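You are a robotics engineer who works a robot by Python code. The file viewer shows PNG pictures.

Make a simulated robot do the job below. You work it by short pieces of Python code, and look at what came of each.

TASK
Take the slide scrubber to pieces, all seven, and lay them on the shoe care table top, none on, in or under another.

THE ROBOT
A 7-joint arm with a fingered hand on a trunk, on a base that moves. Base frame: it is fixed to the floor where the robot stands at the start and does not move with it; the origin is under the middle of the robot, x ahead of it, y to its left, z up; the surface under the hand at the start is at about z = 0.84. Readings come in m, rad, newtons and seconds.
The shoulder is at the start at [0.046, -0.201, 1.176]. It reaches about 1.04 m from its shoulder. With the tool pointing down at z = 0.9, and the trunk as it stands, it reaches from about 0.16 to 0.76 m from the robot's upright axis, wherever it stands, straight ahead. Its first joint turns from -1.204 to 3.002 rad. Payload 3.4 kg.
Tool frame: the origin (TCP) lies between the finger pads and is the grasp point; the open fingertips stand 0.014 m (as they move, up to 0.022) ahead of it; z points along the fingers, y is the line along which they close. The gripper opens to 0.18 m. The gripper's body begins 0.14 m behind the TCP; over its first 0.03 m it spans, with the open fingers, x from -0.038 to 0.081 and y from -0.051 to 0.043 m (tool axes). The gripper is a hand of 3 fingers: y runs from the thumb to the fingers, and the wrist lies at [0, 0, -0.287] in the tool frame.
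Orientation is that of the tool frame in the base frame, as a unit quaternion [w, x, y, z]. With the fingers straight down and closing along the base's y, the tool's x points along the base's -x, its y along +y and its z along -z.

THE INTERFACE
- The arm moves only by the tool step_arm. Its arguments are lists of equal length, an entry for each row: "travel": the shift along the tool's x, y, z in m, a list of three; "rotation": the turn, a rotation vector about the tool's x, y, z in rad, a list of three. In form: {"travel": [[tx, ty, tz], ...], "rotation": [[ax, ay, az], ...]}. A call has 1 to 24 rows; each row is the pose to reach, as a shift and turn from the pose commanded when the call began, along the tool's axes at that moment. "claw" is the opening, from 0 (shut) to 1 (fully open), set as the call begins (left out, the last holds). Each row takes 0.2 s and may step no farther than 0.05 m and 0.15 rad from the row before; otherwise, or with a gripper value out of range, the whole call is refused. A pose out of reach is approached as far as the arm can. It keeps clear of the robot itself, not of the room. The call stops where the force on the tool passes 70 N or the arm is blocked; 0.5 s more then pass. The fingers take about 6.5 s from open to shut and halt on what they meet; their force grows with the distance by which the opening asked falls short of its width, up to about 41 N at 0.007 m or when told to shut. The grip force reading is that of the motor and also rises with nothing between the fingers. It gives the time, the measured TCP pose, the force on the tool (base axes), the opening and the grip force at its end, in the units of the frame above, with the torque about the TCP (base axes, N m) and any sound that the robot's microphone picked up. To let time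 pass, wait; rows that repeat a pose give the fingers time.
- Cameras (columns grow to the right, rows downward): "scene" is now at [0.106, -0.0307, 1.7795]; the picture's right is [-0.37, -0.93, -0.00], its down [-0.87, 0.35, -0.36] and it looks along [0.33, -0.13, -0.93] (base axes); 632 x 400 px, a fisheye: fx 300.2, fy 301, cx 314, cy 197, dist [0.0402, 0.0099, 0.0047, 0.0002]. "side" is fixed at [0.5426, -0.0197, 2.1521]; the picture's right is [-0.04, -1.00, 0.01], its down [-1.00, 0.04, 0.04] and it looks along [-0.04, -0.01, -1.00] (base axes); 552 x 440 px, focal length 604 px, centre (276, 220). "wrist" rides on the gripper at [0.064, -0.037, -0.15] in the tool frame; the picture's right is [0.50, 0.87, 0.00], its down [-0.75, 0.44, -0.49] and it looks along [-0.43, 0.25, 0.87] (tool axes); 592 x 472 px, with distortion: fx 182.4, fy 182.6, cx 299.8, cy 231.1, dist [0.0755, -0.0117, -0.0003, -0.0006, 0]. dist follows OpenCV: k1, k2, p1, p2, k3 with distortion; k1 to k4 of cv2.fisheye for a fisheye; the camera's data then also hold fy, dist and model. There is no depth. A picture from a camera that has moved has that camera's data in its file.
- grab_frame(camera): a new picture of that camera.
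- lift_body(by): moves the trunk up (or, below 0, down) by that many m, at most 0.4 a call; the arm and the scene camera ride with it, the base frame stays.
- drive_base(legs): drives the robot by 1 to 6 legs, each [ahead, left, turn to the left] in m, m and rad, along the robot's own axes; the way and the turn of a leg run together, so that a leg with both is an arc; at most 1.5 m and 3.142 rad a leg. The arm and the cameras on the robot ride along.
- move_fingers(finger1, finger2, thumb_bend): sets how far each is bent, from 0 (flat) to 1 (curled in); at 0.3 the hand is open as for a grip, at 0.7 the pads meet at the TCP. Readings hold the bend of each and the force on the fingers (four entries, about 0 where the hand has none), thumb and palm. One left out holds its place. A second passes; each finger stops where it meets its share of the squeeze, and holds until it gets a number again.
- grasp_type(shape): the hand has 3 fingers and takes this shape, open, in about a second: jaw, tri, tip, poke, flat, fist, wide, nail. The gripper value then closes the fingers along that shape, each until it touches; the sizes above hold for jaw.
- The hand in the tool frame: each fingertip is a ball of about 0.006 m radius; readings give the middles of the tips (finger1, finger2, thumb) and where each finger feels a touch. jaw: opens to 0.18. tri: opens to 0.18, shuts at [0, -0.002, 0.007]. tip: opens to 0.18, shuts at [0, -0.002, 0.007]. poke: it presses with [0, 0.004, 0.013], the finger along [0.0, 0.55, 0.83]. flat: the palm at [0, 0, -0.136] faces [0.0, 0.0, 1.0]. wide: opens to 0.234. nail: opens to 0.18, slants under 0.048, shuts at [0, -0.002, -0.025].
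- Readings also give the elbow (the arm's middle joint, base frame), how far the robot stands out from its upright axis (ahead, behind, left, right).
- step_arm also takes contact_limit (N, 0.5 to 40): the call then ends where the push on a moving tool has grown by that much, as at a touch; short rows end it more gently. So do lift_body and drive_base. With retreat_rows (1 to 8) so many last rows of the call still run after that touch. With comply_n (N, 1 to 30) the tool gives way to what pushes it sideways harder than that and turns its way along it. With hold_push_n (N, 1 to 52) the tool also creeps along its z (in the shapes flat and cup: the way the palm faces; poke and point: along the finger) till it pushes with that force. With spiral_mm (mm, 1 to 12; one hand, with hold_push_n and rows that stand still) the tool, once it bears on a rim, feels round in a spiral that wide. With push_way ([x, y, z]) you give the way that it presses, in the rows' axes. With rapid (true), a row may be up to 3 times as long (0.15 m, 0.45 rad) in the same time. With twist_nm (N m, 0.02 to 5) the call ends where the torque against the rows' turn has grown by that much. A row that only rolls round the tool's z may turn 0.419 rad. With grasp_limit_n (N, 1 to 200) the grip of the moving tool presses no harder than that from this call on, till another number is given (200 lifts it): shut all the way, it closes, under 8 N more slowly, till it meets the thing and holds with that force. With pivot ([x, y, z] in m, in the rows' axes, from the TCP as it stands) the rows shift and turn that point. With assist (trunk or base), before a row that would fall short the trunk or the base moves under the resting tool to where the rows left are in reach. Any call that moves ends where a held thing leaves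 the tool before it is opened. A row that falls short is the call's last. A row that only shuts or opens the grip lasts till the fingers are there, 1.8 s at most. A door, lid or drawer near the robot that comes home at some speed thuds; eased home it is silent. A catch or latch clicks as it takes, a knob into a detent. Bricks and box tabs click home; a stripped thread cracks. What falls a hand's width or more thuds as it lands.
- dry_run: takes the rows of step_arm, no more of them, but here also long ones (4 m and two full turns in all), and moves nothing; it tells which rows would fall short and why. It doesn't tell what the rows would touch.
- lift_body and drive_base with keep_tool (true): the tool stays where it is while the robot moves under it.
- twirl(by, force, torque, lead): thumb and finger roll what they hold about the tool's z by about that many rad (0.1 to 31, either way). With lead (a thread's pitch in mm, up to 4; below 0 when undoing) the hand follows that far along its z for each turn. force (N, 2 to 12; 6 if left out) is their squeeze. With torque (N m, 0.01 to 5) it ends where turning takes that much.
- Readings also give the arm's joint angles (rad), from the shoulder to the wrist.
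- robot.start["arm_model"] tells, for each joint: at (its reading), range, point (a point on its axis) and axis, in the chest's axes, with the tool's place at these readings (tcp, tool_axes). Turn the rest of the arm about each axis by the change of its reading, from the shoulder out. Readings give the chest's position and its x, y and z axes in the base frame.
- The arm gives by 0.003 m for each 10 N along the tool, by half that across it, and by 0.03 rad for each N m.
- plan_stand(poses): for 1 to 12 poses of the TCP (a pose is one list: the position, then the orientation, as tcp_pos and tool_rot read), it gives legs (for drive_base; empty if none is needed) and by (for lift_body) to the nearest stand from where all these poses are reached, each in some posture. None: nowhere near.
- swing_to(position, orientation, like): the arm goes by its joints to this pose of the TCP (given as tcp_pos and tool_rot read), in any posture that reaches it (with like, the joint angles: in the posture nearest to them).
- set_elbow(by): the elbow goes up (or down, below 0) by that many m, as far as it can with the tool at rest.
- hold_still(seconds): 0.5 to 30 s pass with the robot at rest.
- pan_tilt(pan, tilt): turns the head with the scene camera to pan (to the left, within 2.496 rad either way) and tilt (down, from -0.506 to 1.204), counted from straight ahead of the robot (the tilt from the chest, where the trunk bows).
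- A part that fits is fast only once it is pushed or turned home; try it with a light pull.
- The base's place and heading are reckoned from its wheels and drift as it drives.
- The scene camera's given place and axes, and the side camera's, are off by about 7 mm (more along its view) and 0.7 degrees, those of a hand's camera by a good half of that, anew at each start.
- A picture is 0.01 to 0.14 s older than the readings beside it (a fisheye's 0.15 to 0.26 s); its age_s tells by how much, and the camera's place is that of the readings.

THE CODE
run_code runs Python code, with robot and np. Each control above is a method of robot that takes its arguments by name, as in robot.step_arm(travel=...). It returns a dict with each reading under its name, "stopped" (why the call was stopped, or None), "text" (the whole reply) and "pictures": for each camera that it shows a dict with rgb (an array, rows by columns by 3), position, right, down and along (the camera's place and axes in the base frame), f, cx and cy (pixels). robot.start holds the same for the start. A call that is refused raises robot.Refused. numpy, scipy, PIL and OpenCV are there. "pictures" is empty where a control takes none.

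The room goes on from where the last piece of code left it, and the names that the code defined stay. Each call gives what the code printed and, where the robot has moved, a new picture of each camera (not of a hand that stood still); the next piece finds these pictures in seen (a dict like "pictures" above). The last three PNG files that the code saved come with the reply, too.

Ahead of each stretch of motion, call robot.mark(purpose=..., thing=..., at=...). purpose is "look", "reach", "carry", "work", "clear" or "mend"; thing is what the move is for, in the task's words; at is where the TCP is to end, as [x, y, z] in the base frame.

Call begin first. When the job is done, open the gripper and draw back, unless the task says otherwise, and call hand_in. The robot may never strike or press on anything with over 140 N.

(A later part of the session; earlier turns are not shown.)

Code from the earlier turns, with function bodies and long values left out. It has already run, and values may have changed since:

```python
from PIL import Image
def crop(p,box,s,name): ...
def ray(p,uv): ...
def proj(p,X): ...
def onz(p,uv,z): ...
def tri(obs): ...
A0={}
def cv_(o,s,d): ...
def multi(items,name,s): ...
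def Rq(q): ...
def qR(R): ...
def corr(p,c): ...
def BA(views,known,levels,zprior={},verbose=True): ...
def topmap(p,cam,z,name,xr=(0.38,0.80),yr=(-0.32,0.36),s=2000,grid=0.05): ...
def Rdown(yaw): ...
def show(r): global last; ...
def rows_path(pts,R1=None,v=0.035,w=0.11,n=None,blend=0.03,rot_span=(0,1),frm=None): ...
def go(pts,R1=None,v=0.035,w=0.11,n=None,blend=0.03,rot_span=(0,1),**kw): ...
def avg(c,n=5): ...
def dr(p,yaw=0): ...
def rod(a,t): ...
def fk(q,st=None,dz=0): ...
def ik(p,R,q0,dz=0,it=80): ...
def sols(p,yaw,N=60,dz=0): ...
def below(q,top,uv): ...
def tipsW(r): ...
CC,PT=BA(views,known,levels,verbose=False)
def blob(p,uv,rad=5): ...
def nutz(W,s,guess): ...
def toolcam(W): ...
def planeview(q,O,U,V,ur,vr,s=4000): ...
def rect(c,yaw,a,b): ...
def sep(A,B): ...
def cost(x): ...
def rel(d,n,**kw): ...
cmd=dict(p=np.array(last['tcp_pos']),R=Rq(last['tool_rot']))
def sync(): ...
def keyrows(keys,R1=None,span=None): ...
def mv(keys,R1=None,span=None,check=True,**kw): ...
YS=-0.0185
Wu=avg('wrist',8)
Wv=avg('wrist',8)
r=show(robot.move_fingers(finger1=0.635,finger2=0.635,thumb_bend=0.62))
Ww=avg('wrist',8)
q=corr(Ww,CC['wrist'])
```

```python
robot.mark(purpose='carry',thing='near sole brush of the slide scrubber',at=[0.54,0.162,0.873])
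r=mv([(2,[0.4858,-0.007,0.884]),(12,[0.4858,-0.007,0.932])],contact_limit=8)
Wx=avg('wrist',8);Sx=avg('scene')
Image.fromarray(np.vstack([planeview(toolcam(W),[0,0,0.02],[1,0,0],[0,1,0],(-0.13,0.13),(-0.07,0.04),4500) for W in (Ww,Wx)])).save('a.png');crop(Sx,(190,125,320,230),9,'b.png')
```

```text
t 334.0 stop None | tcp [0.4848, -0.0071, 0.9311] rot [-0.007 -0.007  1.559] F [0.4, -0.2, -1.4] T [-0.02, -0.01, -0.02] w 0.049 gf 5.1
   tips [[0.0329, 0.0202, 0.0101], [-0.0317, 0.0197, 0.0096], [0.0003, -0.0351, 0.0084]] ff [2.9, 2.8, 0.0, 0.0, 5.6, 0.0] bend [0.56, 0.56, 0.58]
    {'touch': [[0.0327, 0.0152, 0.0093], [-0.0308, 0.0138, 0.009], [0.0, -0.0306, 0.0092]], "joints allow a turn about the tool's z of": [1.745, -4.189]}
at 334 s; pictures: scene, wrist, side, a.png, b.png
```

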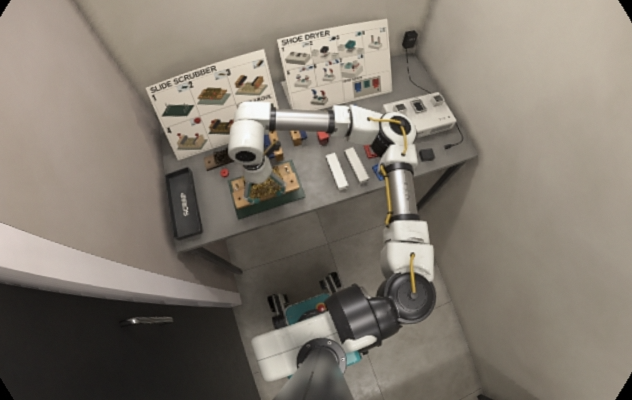

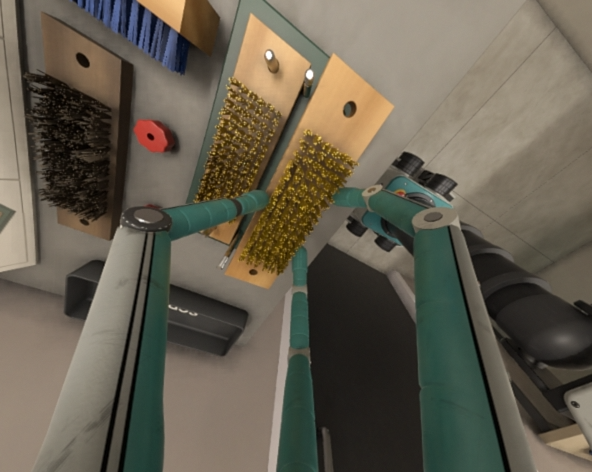

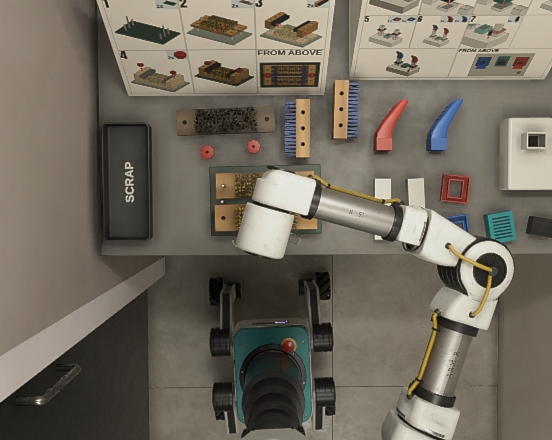

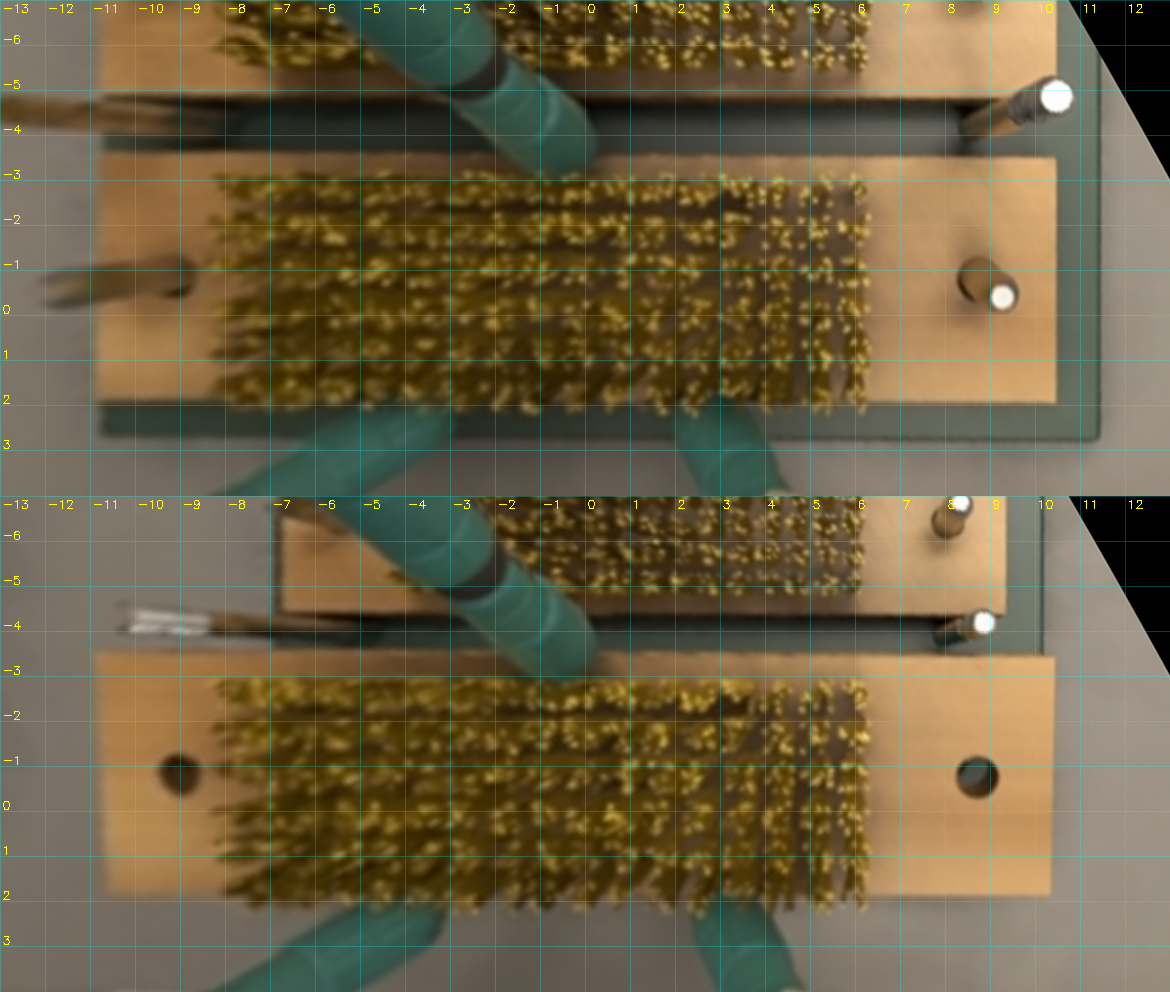

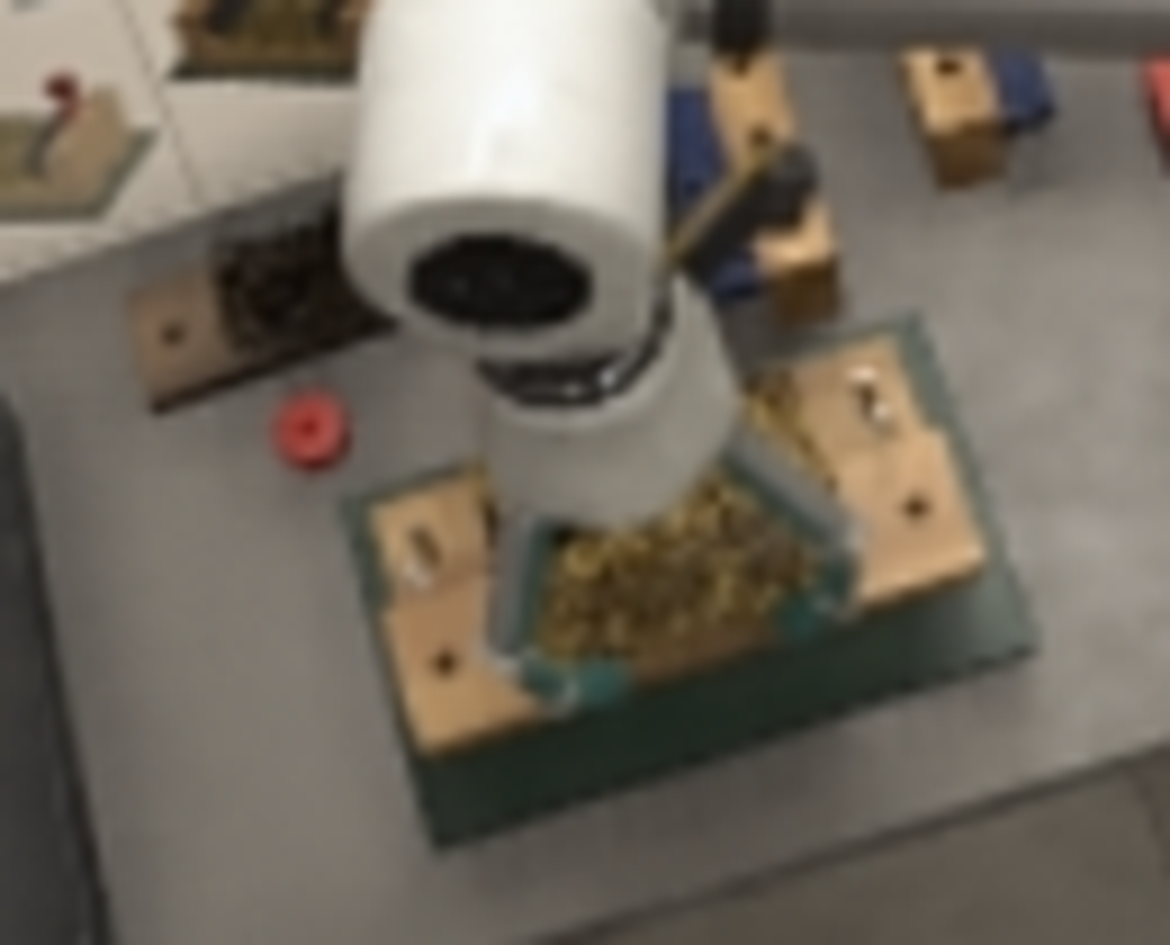

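```python
r=mv([(5,[0.483,-0.005,0.976]),(11,[0.505,0.075,0.985]),(18,[0.54,0.160,0.962]),(24,[0.54,0.161,0.888])],Rdown(np.pi-0.025),span=(4,18))
Wy=avg('wrist',8);q=corr(Wy,CC['wrist'])
Image.fromarray(np.hstack([planeview(q,[0,0,z],[0,-1,0],[-1,0,0],(-0.27,-0.07),(-0.70,-0.39),3000) for z in (0.839,r['tcp_pos'][2]-0.021)])).save('b.png')
```

```text
t 339.5 stop None | tcp [0.5386, 0.161, 0.8864] rot [-0.     0.003  3.118] F [-0.1, -0.3, -1.7] T [0.02, 0.01, -0.03] w 0.049 gf 6.3
   tips [[0.0329, 0.0202, 0.0101], [-0.0317, 0.0197, 0.0096], [0.0003, -0.0351, 0.0084]] ff [2.9, 2.8, 0.1, 0.1, 5.6, 0.0] bend [0.56, 0.56, 0.58]
    {'touch': [[0.0328, 0.0154, 0.0084], [-0.0318, 0.0137, 0.0091], [0.0, -0.0306, 0.0096]], "joints allow a turn about the tool's z of": [3.316, -2.618]}
at 339 s; pictures: scene, wrist, side, b.png
```

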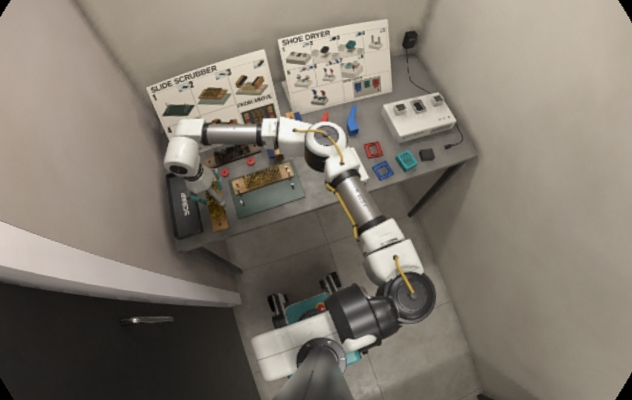

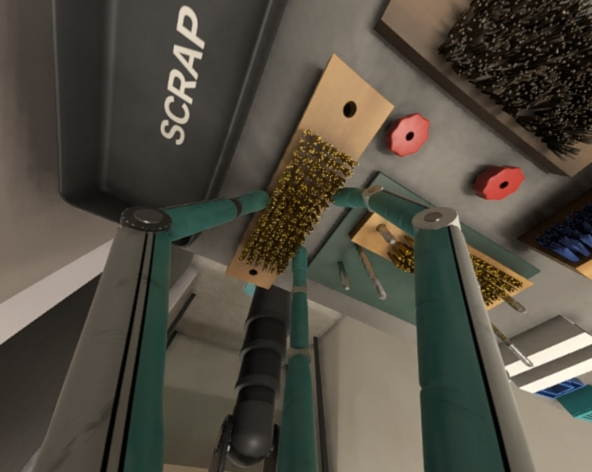

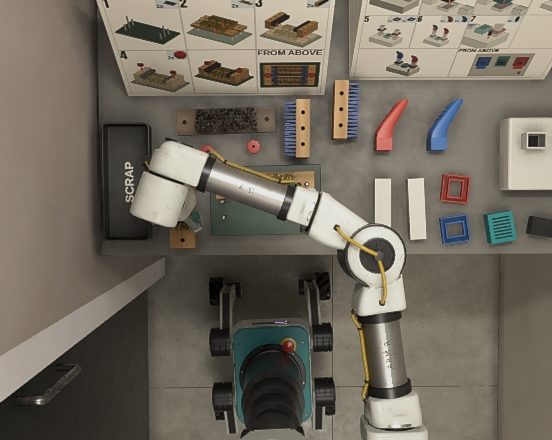

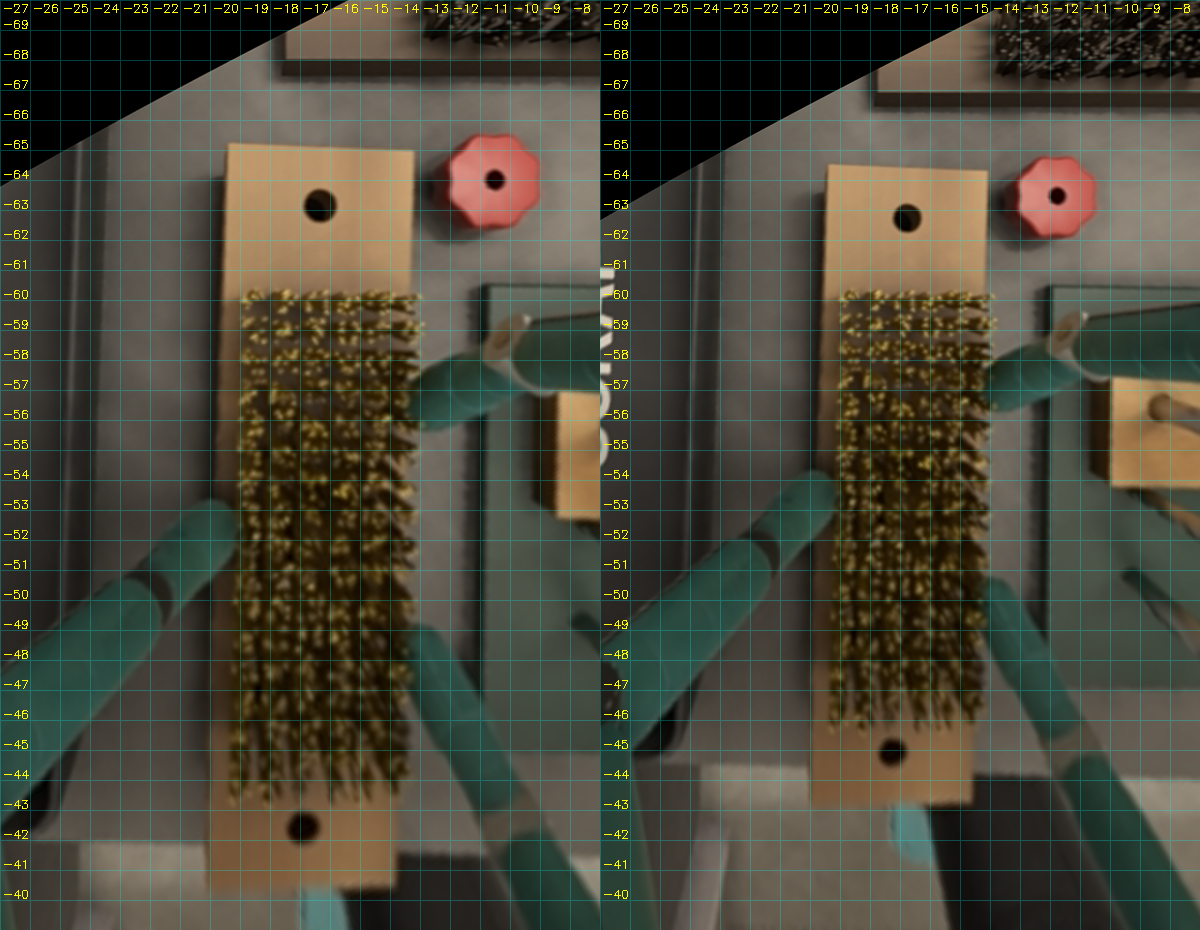

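```python
robot.mark(purpose='carry',thing='near sole brush of the slide scrubber',at=[0.547,0.167,0.873])
r=mv([(3,[0.547,0.167,0.881]),(10,[0.547,0.167,0.866])],contact_limit=3)
if r['stopped'] and r['tcp_pos'][2]<0.877:
    robot.mark(purpose='clear',thing='near sole brush of the slide scrubber',at=[0.547,0.167,0.96])
    r=show(robot.move_fingers(finger1=0.49,finger2=0.49,thumb_bend=0.54))
print(tipsW(r))
Wz=avg('wrist',8);q=corr(Wz,CC['wrist'])
Image.fromarray(planeview(q,[0,0,0.852],[0,-1,0],[-1,0,0],(-0.27,0.13),(-0.70,-0.39),3000)).save('b.png')
```

```text
t 341.9 stop stopped in row 9: the force on the tool changed by as much as was asked; the commanded pose now lies on the row's line, as far along as the tool got | tcp [0.5449, 0.166, 0.8707] rot [-0.     0.006  3.118] F [-0.1, 0.7, 0.2] T [-0.02, -0.01, 0.02] w 0.0492 gf 5.3
   tips [[0.0329, 0.0203, 0.0091], [-0.0318, 0.0191, 0.0081], [0.0003, -0.0351, 0.0084]] ff [2.6, 2.6, 0.1, 0.1, 5.7, 0.0] bend [0.55, 0.56, 0.58]
    {'touch': [[0.0328, 0.0148, 0.0091], [-0.0314, 0.0147, 0.0092], [-0.0009, -0.0314, 0.0082]], "joints allow a turn about the tool's z of": [3.316, -2.618], 'stopped in row 9': "the force on the tool changed by as much as was asked; the commanded pose now lies on the row's line, as far along as the tool got"}
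t 342.9 stop None | tcp [0.5443, 0.1668, 0.8702] rot [-0.     0.003  3.118] F [0.3, -0.2, -0.2] T [0.02, 0.03, -0.04] w 0.0692 gf 0.1
   tips [[0.0469, 0.0267, 0.0065], [-0.0461, 0.0275, 0.0072], [-0.0003, -0.0437, 0.0067]] ff [0.0, 0.0, 0.1, 0.0, 0.1, 0.1] bend [0.49, 0.49, 0.54]
    {'mean force': [-0.07, 0.13, 0.33]}
[[0.5905 0.139  0.8638]
 [0.4976 0.1404 0.8631]
 [0.545  0.2105 0.8634]]
at 343 s; pictures: scene, wrist, side, b.png
```

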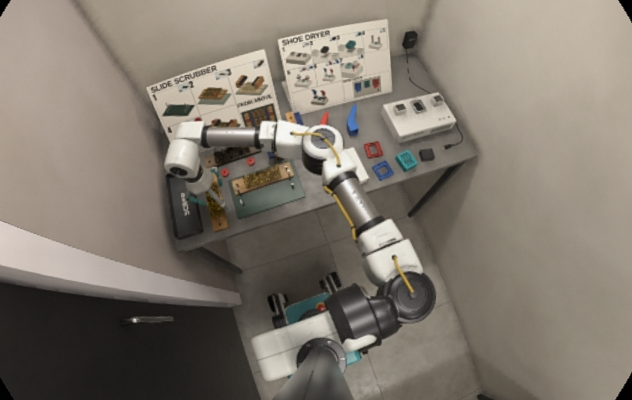

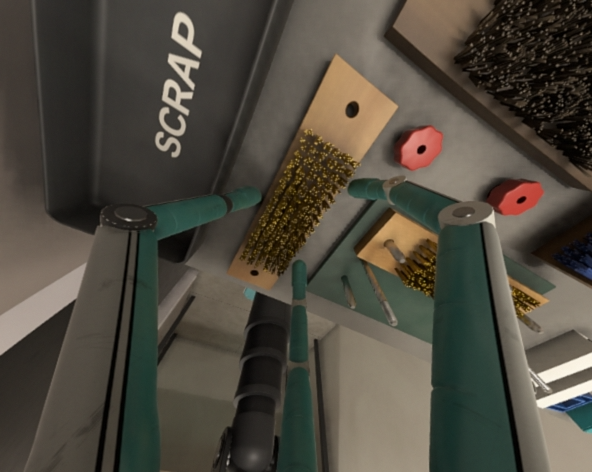

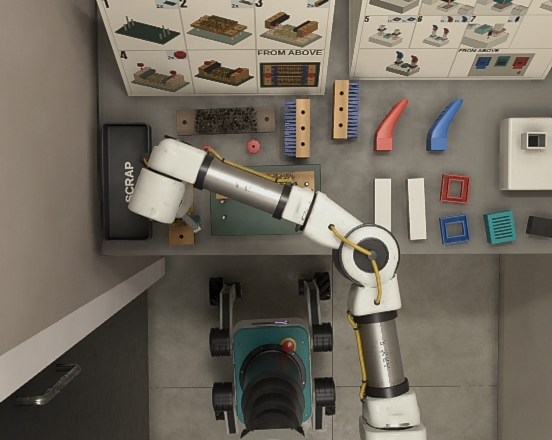

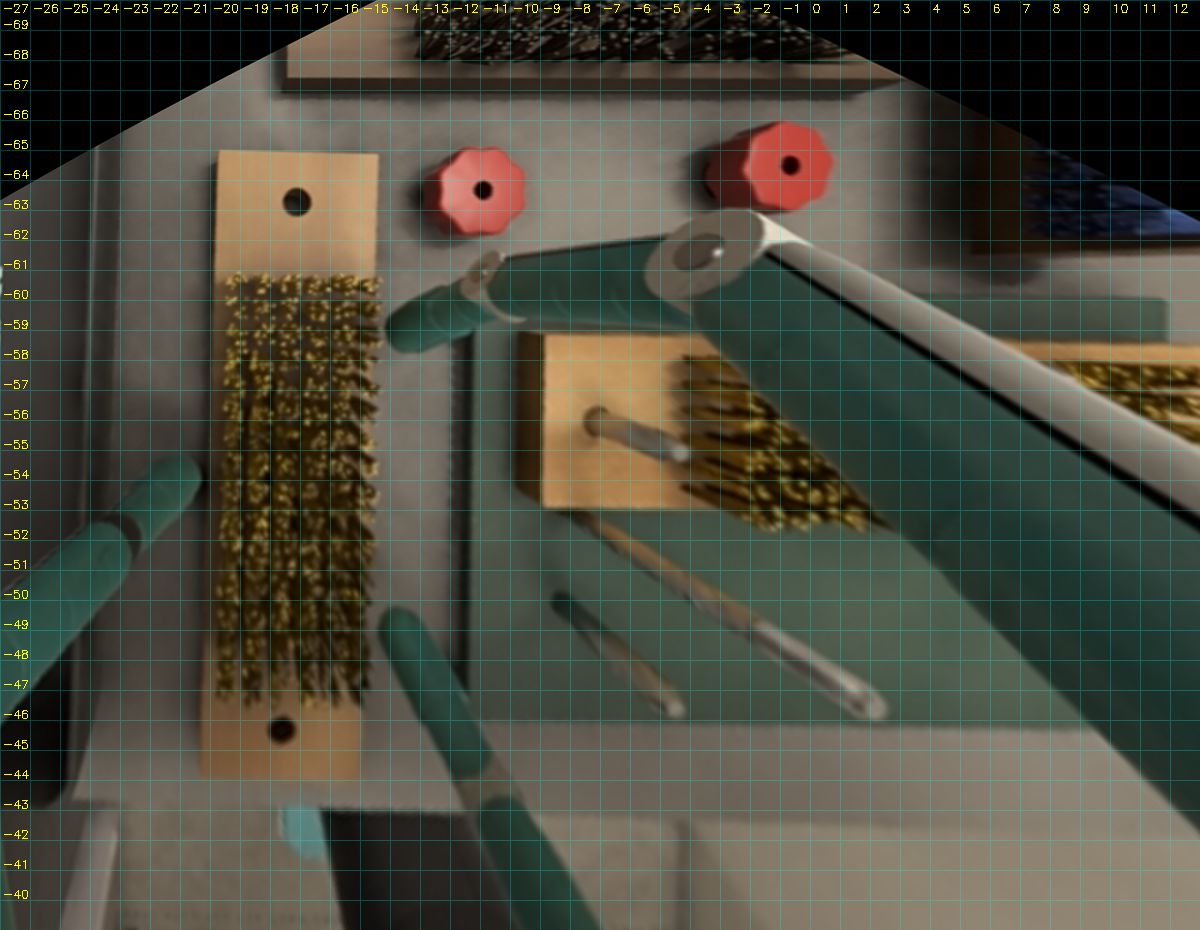

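```python
sync()
robot.mark(purpose='reach',thing='far sole brush of the slide scrubber',at=[0.552,-0.008,0.8805])
r=mv([(3,[0.5443,0.1668,0.905]),(6,[0.545,0.16,0.955]),(11,[0.549,0.075,0.968]),(18,[0.552,-0.008,0.955]),(23,[0.552,-0.008,0.903])],Rdown(np.pi/2+YS),span=(4,18))
print(tipsW(r))
if r['stopped'] is None and tipsW(r)[2,0]>0.591:
    r=mv([(6,[0.552,-0.008,0.880])],contact_limit=5,grasp_limit_n=20)
print(tipsW(r))
W3=avg('wrist',8);q=corr(W3,CC['wrist'])
Image.fromarray(planeview(q,[0,0,0.883],[0,-1,0],[-1,0,0],(-0.12,0.13),(-0.64,-0.46),5500)).save('a.png')
```

```text
t 348.0 stop None | tcp [0.5518, -0.0072, 0.9036] rot [ 0.002 -0.002  1.557] F [0.7, 0.3, -0.4] T [0.01, 0.0, 0.01] w 0.0686 gf 0.1
   tips [[0.0469, 0.0267, 0.0065], [-0.0461, 0.0275, 0.0072], [-0.0003, -0.0437, 0.0067]] ff [0.1, 0.0, 0.0, 0.1, 0.1, 0.0] bend [0.49, 0.49, 0.54]
    {"joints allow a turn about the tool's z of": [1.92, -4.014]}
[[ 0.5244 -0.0537  0.897 ]
 [ 0.525   0.0393  0.8965]
 [ 0.5955 -0.0075  0.8969]]
t 349.6 stop None | tcp [0.5515, -0.008, 0.8811] rot [ 0.    -0.004  1.557] F [-0.1, -0.4, 0.1] T [0.01, 0.0, 0.0] w 0.0686 gf 0.0
   tips [[0.0469, 0.0267, 0.0065], [-0.0461, 0.0275, 0.0072], [-0.0003, -0.0437, 0.0067]] ff [0.0, 0.0, 0.0, 0.0, 0.0, 0.0] bend [0.49, 0.49, 0.54]
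    {"joints allow a turn about the tool's z of": [1.92, -4.014]}
[[ 0.5242 -0.0545  0.8744]
 [ 0.5247  0.0385  0.874 ]
 [ 0.5952 -0.0083  0.8745]]
at 350 s; pictures: scene, wrist, side, a.png
```

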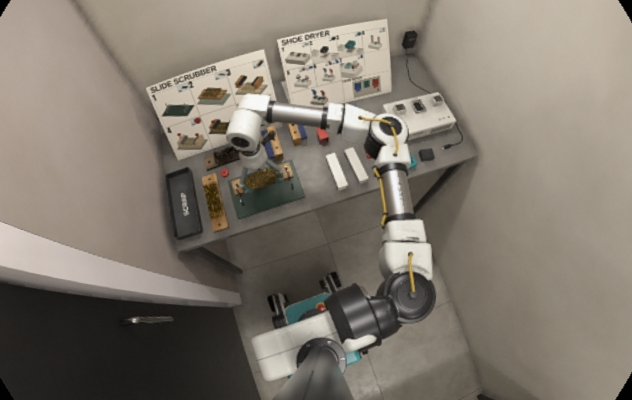

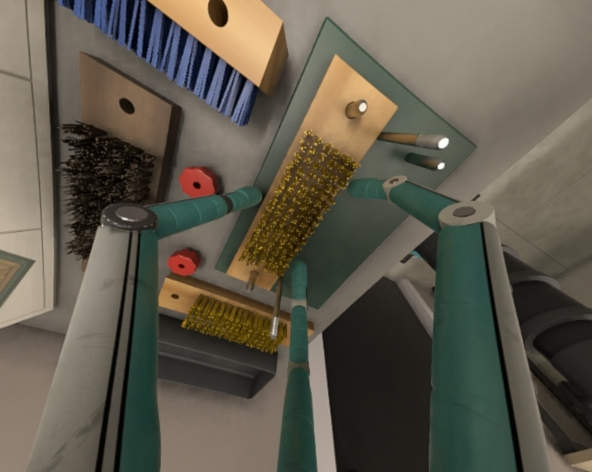

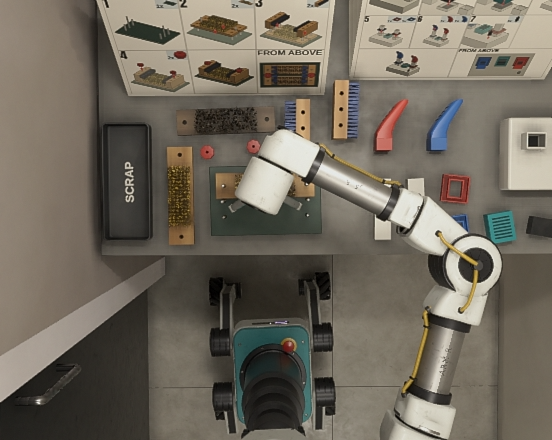

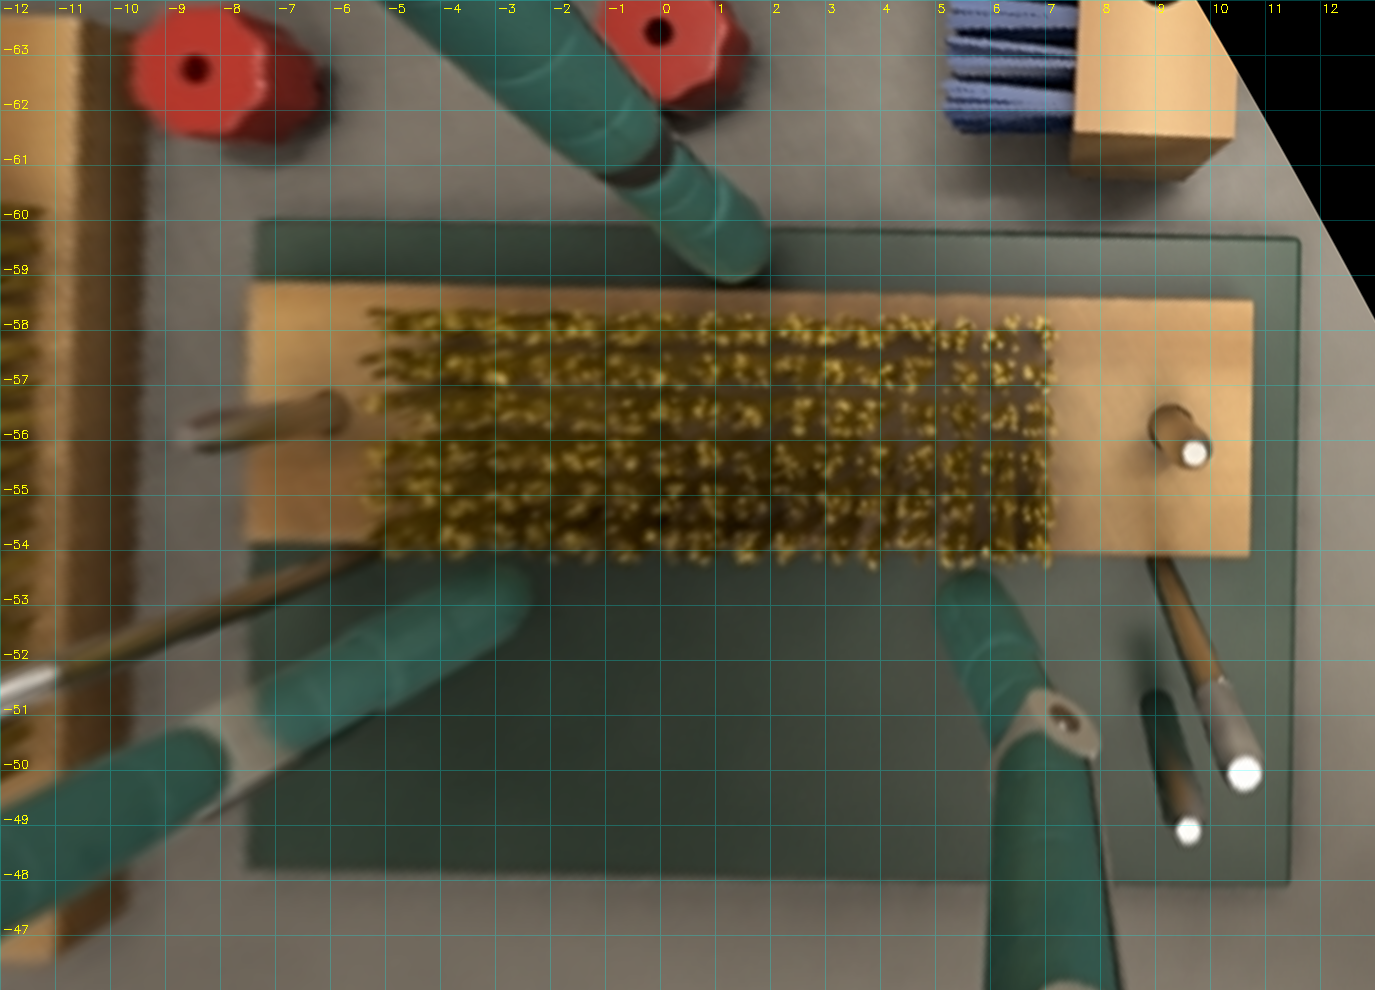

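```python
r=show(robot.move_fingers(finger1=0.635,finger2=0.635,thumb_bend=0.62));print(tipsW(r));ff=r['finger forces']
W4=avg('wrist',4)
if min(ff[0],ff[1])>2 and ff[4]>4:
    robot.mark(purpose='carry',thing='far sole brush of the slide scrubber',at=[0.526,-0.191,0.872])
    x=cmd['p'][0]+float(np.clip(r['force'][0]*0.0003,-0.0015,0.0015))
    r=mv([(2,[x,None,0.884]),(12,[x,None,0.932])],contact_limit=8)
W5=avg('wrist',8)
Image.fromarray(np.vstack([planeview(toolcam(W),[0,0,0.02],[1,0,0],[0,1,0],(-0.13,0.13),(-0.06,0.05),4500) for W in (W4,W5)])).save('a.png')
```

```text
t 350.8 stop None | tcp [0.5542, -0.0082, 0.8807] rot [ 0.002 -0.004  1.557] F [2.1, 1.3, 1.9] T [-0.03, 0.01, 0.0] w 0.0483 gf 10.0
   tips [[0.0325, 0.0218, 0.0094], [-0.0319, 0.0226, 0.0091], [0.0004, -0.0314, 0.0102]] ff [4.2, 3.9, 0.0, 0.1, 11.2, 0.1] bend [0.56, 0.56, 0.6]
    {'mean force': [1.27, -0.2, 0.96], 'touch': [[0.032, 0.0185, 0.0088], [-0.0322, 0.0174, 0.009], [0.0006, -0.0292, 0.0095]]}
[[ 0.532  -0.0403  0.8711]
 [ 0.5321  0.0241  0.8717]
 [ 0.5856 -0.009   0.8705]]
t 353.9 stop None | tcp [0.5533, -0.0081, 0.9336] rot [ 0.002 -0.004  1.557] F [0.3, 0.6, -1.7] T [-0.01, 0.0, 0.01] w 0.0482 gf 10.7
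   tips [[0.0335, 0.0233, 0.01], [-0.0331, 0.0228, 0.0096], [0.0006, -0.031, 0.008]] ff [5.1, 5.1, 0.1, 0.0, 10.3, 0.1] bend [0.55, 0.55, 0.6]
    {'touch': [[0.0332, 0.0187, 0.0086], [-0.0323, 0.0181, 0.0085], [-0.0006, -0.0275, 0.0085]], "joints allow a turn about the tool's z of": [1.92, -4.014]}
at 354 s; pictures: scene, wrist, side, a.png
```

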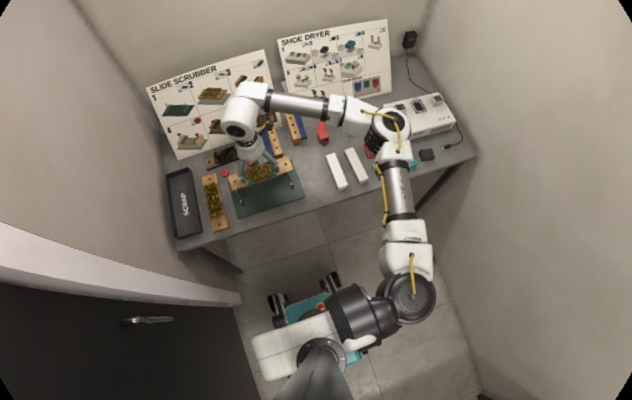

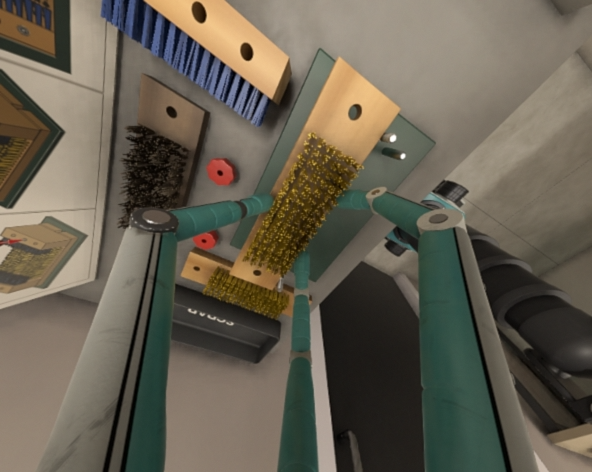

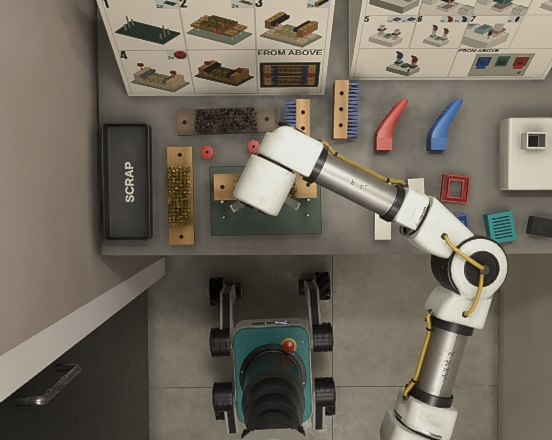

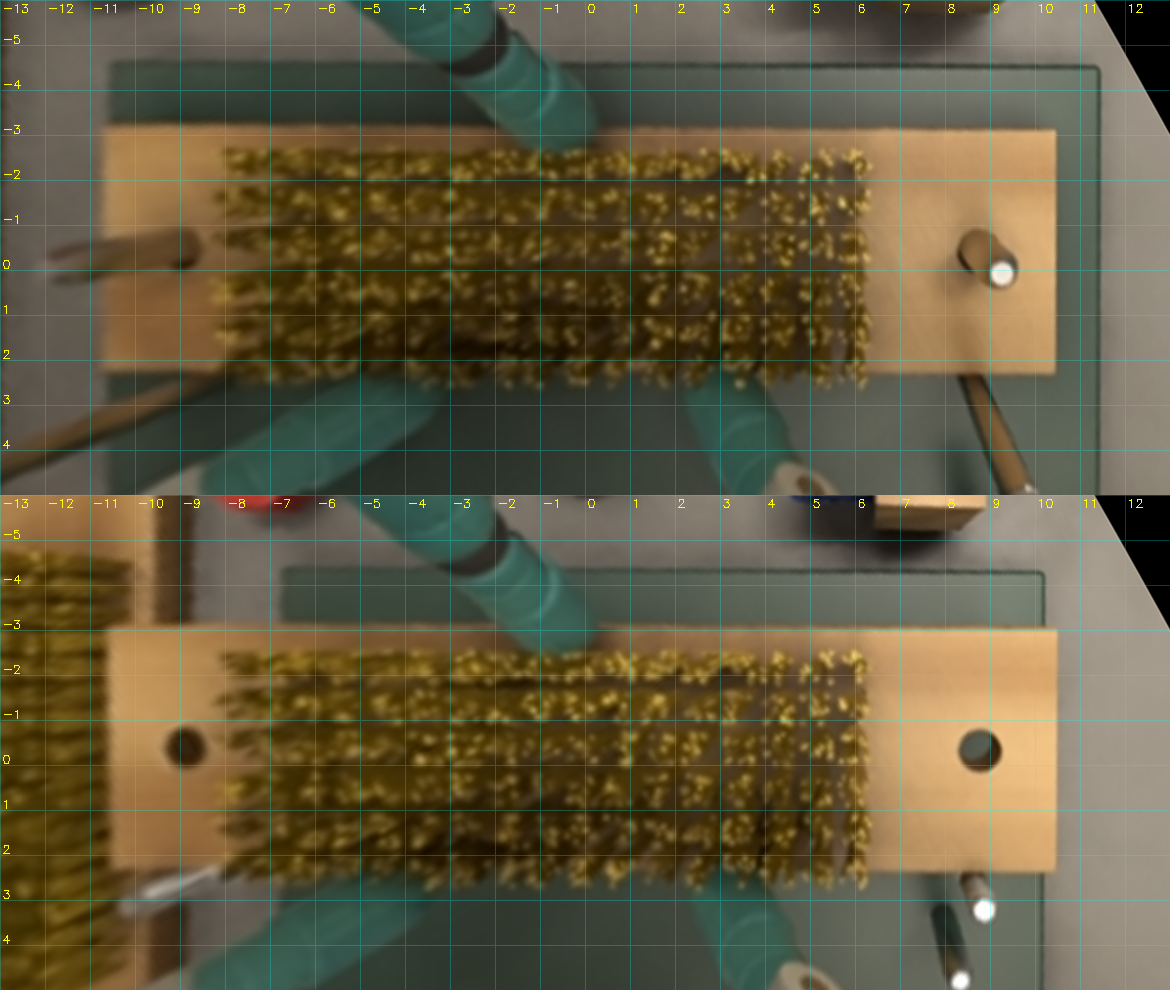

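```python
robot.mark(purpose='carry',thing='far sole brush of the slide scrubber',at=[0.528,-0.185,0.872])
r=mv([(5,[0.555,-0.01,0.976]),(11,[0.545,-0.10,0.985]),(18,[0.528,-0.184,0.962]),(24,[0.528,-0.185,0.886])],Rdown(np.pi-0.03),span=(4,18))
W6=avg('wrist',8);q=corr(W6,CC['wrist'])
Image.fromarray(np.hstack([planeview(q,[0,0,z],[0,-1,0],[-1,0,0],(0.09,0.29),(-0.69,-0.38),3000) for z in (0.838,r['tcp_pos'][2]-0.021)])).save('b.png')
```

```text
t 359.1 stop None | tcp [0.5297, -0.1854, 0.8852] rot [-0.    -0.003  3.116] F [-0.2, -0.1, -1.2] T [0.0, -0.01, -0.03] w 0.0482 gf 10.0
   tips [[0.0335, 0.0233, 0.01], [-0.0331, 0.0228, 0.0096], [0.0006, -0.031, 0.008]] ff [5.1, 5.1, 0.1, 0.0, 10.2, 0.0] bend [0.55, 0.55, 0.6]
    {'touch': [[0.0333, 0.0186, 0.0092], [-0.0336, 0.018, 0.009], [-0.0003, -0.0268, 0.0086]], "joints allow a turn about the tool's z of": [3.665, -2.269]}
at 359 s; pictures: scene, wrist, side, b.png
```

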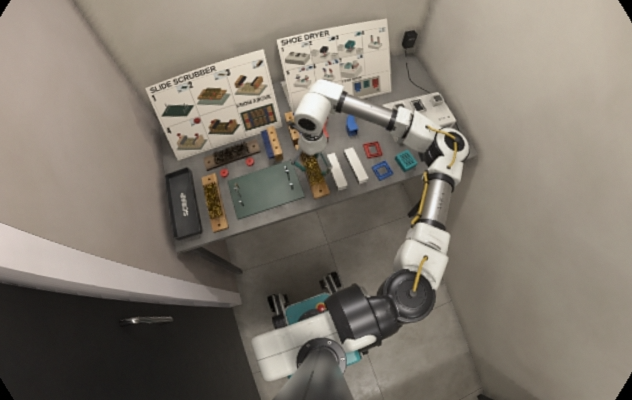

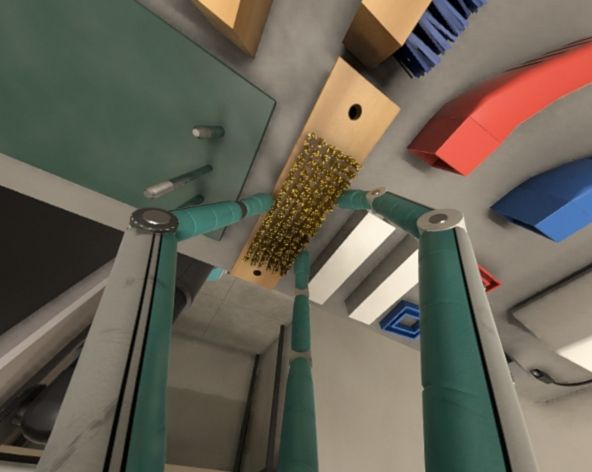

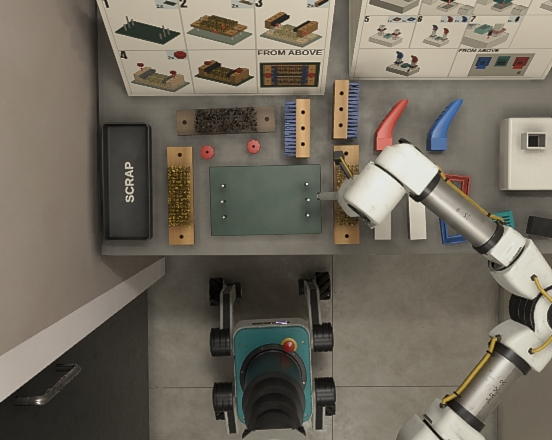

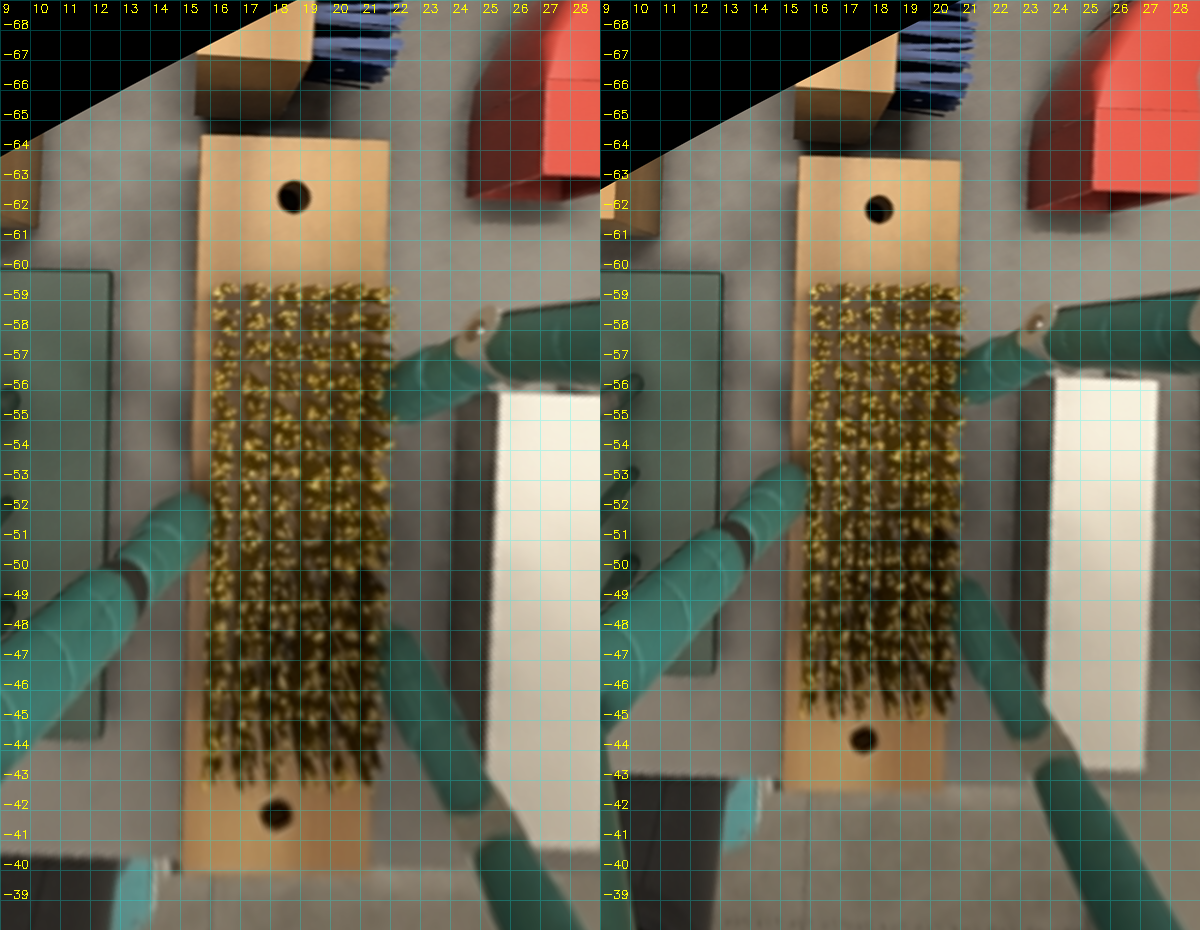

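```python
robot.mark(purpose='carry',thing='far sole brush of the slide scrubber',at=[0.524,-0.185,0.872])
r=mv([(2,[0.524,-0.185,0.88]),(9,[0.524,-0.185,0.865])],contact_limit=3)
if r['stopped'] and r['tcp_pos'][2]<0.877:
    robot.mark(purpose='clear',thing='far sole brush of the slide scrubber',at=[0.46,-0.27,1.06])
    r=show(robot.move_fingers(finger1=0.48,finger2=0.48,thumb_bend=0.545))
print(tipsW(r))
```

```text
t 361.3 stop stopped in row 9: the force on the tool changed by as much as was asked; the commanded pose now lies on the row's line, as far along as the tool got | tcp [0.5258, -0.1848, 0.8714] rot [-0.    -0.003  3.116] F [0.2, 0.0, -0.8] T [0.0, -0.02, -0.03] w 0.0485 gf 10.2
   tips [[0.0335, 0.0233, 0.01], [-0.0346, 0.0239, 0.0088], [0.0006, -0.031, 0.008]] ff [5.1, 5.1, 0.0, 0.0, 10.2, 0.1] bend [0.55, 0.55, 0.6]
    {'touch': [[0.033, 0.019, 0.0086], [-0.0338, 0.019, 0.0089], [0.0001, -0.0273, 0.0078]], "joints allow a turn about the tool's z of": [3.665, -2.269], 'stopped in row 9': "the force on the tool changed by as much as was asked; the commanded pose now lies on the row's line, as far along as the tool got"}
t 362.5 stop None | tcp [0.526, -0.1837, 0.8706] rot [-0.    -0.003  3.116] F [-0.4, -0.4, 0.1] T [0.02, 0.01, -0.02] w 0.0701 gf 0.0
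   tips [[0.0475, 0.0283, 0.0067], [-0.0492, 0.0272, 0.0061], [-0.0004, -0.0429, 0.0075]] ff [0.0, 0.1, 0.0, 0.0, 0.1, 0.0] bend [0.48, 0.48, 0.54]
    {'mean force': [-0.13, 0.05, -0.11]}
[[ 0.5727 -0.2132  0.8638]
 [ 0.4761 -0.2096  0.8644]
 [ 0.5267 -0.1408  0.8632]]
at 362 s; pictures: scene, wrist, side
```

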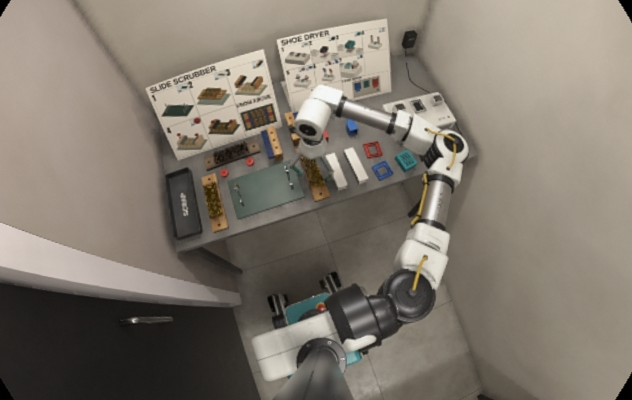

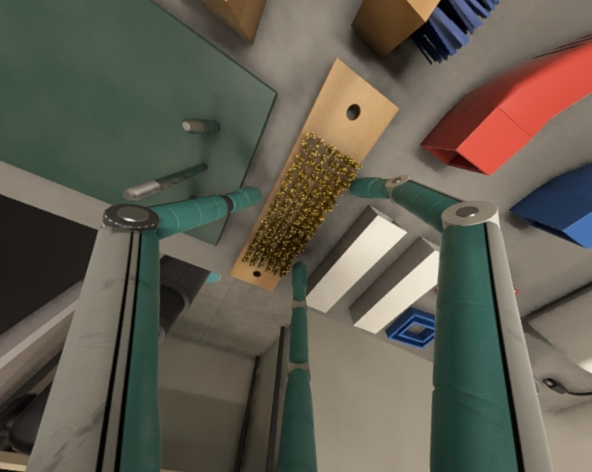

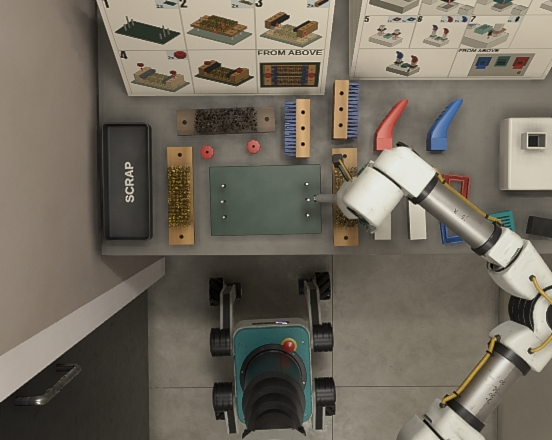

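```python
sync()
robot.mark(purpose='clear',thing='slide scrubber pieces',at=[0.44,-0.26,1.08])
r=mv([(5,[None,None,0.965])])
r=mv([(14,[0.44,-0.26,1.08])],claw=1.0)
TF=avg('side');SF=avg('scene')
topmap(TF,'side',0.85,'a.png')
crop(SF,(155,90,400,260),5.5,'b.png')
Image.fromarray(np.vstack([A0['side']['rgb'][:270,80:],TF['rgb'][:270,80:]])).resize((1180,1350),Image.LANCZOS).save('c.png')
```

```text
t 364.1 stop None | tcp [0.5239, -0.1833, 0.9659] rot [-0.    -0.003  3.116] F [0.9, 0.0, -0.1] T [0.04, -0.01, 0.01] w 0.0701 gf 0.0
   tips [[0.0475, 0.0283, 0.0067], [-0.0492, 0.0272, 0.0061], [-0.0004, -0.0429, 0.0075]] ff [0.0, 0.0, 0.0, 0.1, 0.0, 0.1] bend [0.48, 0.48, 0.54]
    {"joints allow a turn about the tool's z of": [3.665, -2.269]}
t 367.2 stop None | tcp [0.4388, -0.2599, 1.0795] rot [-0.    -0.003  3.116] F [0.3, -0.6, 0.8] T [-0.04, 0.0, -0.01] w 0.18 gf 0.1
   tips [[0.0838, 0.0479, 0.0073], [-0.0832, 0.048, 0.0079], [-0.0001, -0.096, 0.0081]] ff [0.1, 0.0, 0.1, 0.0, 0.0, 0.0] bend [0.3, 0.3, 0.27]
    {"joints allow a turn about the tool's z of": [3.665, -2.269]}
at 367 s; pictures: scene, wrist, side, a.png, b.png, c.png
```

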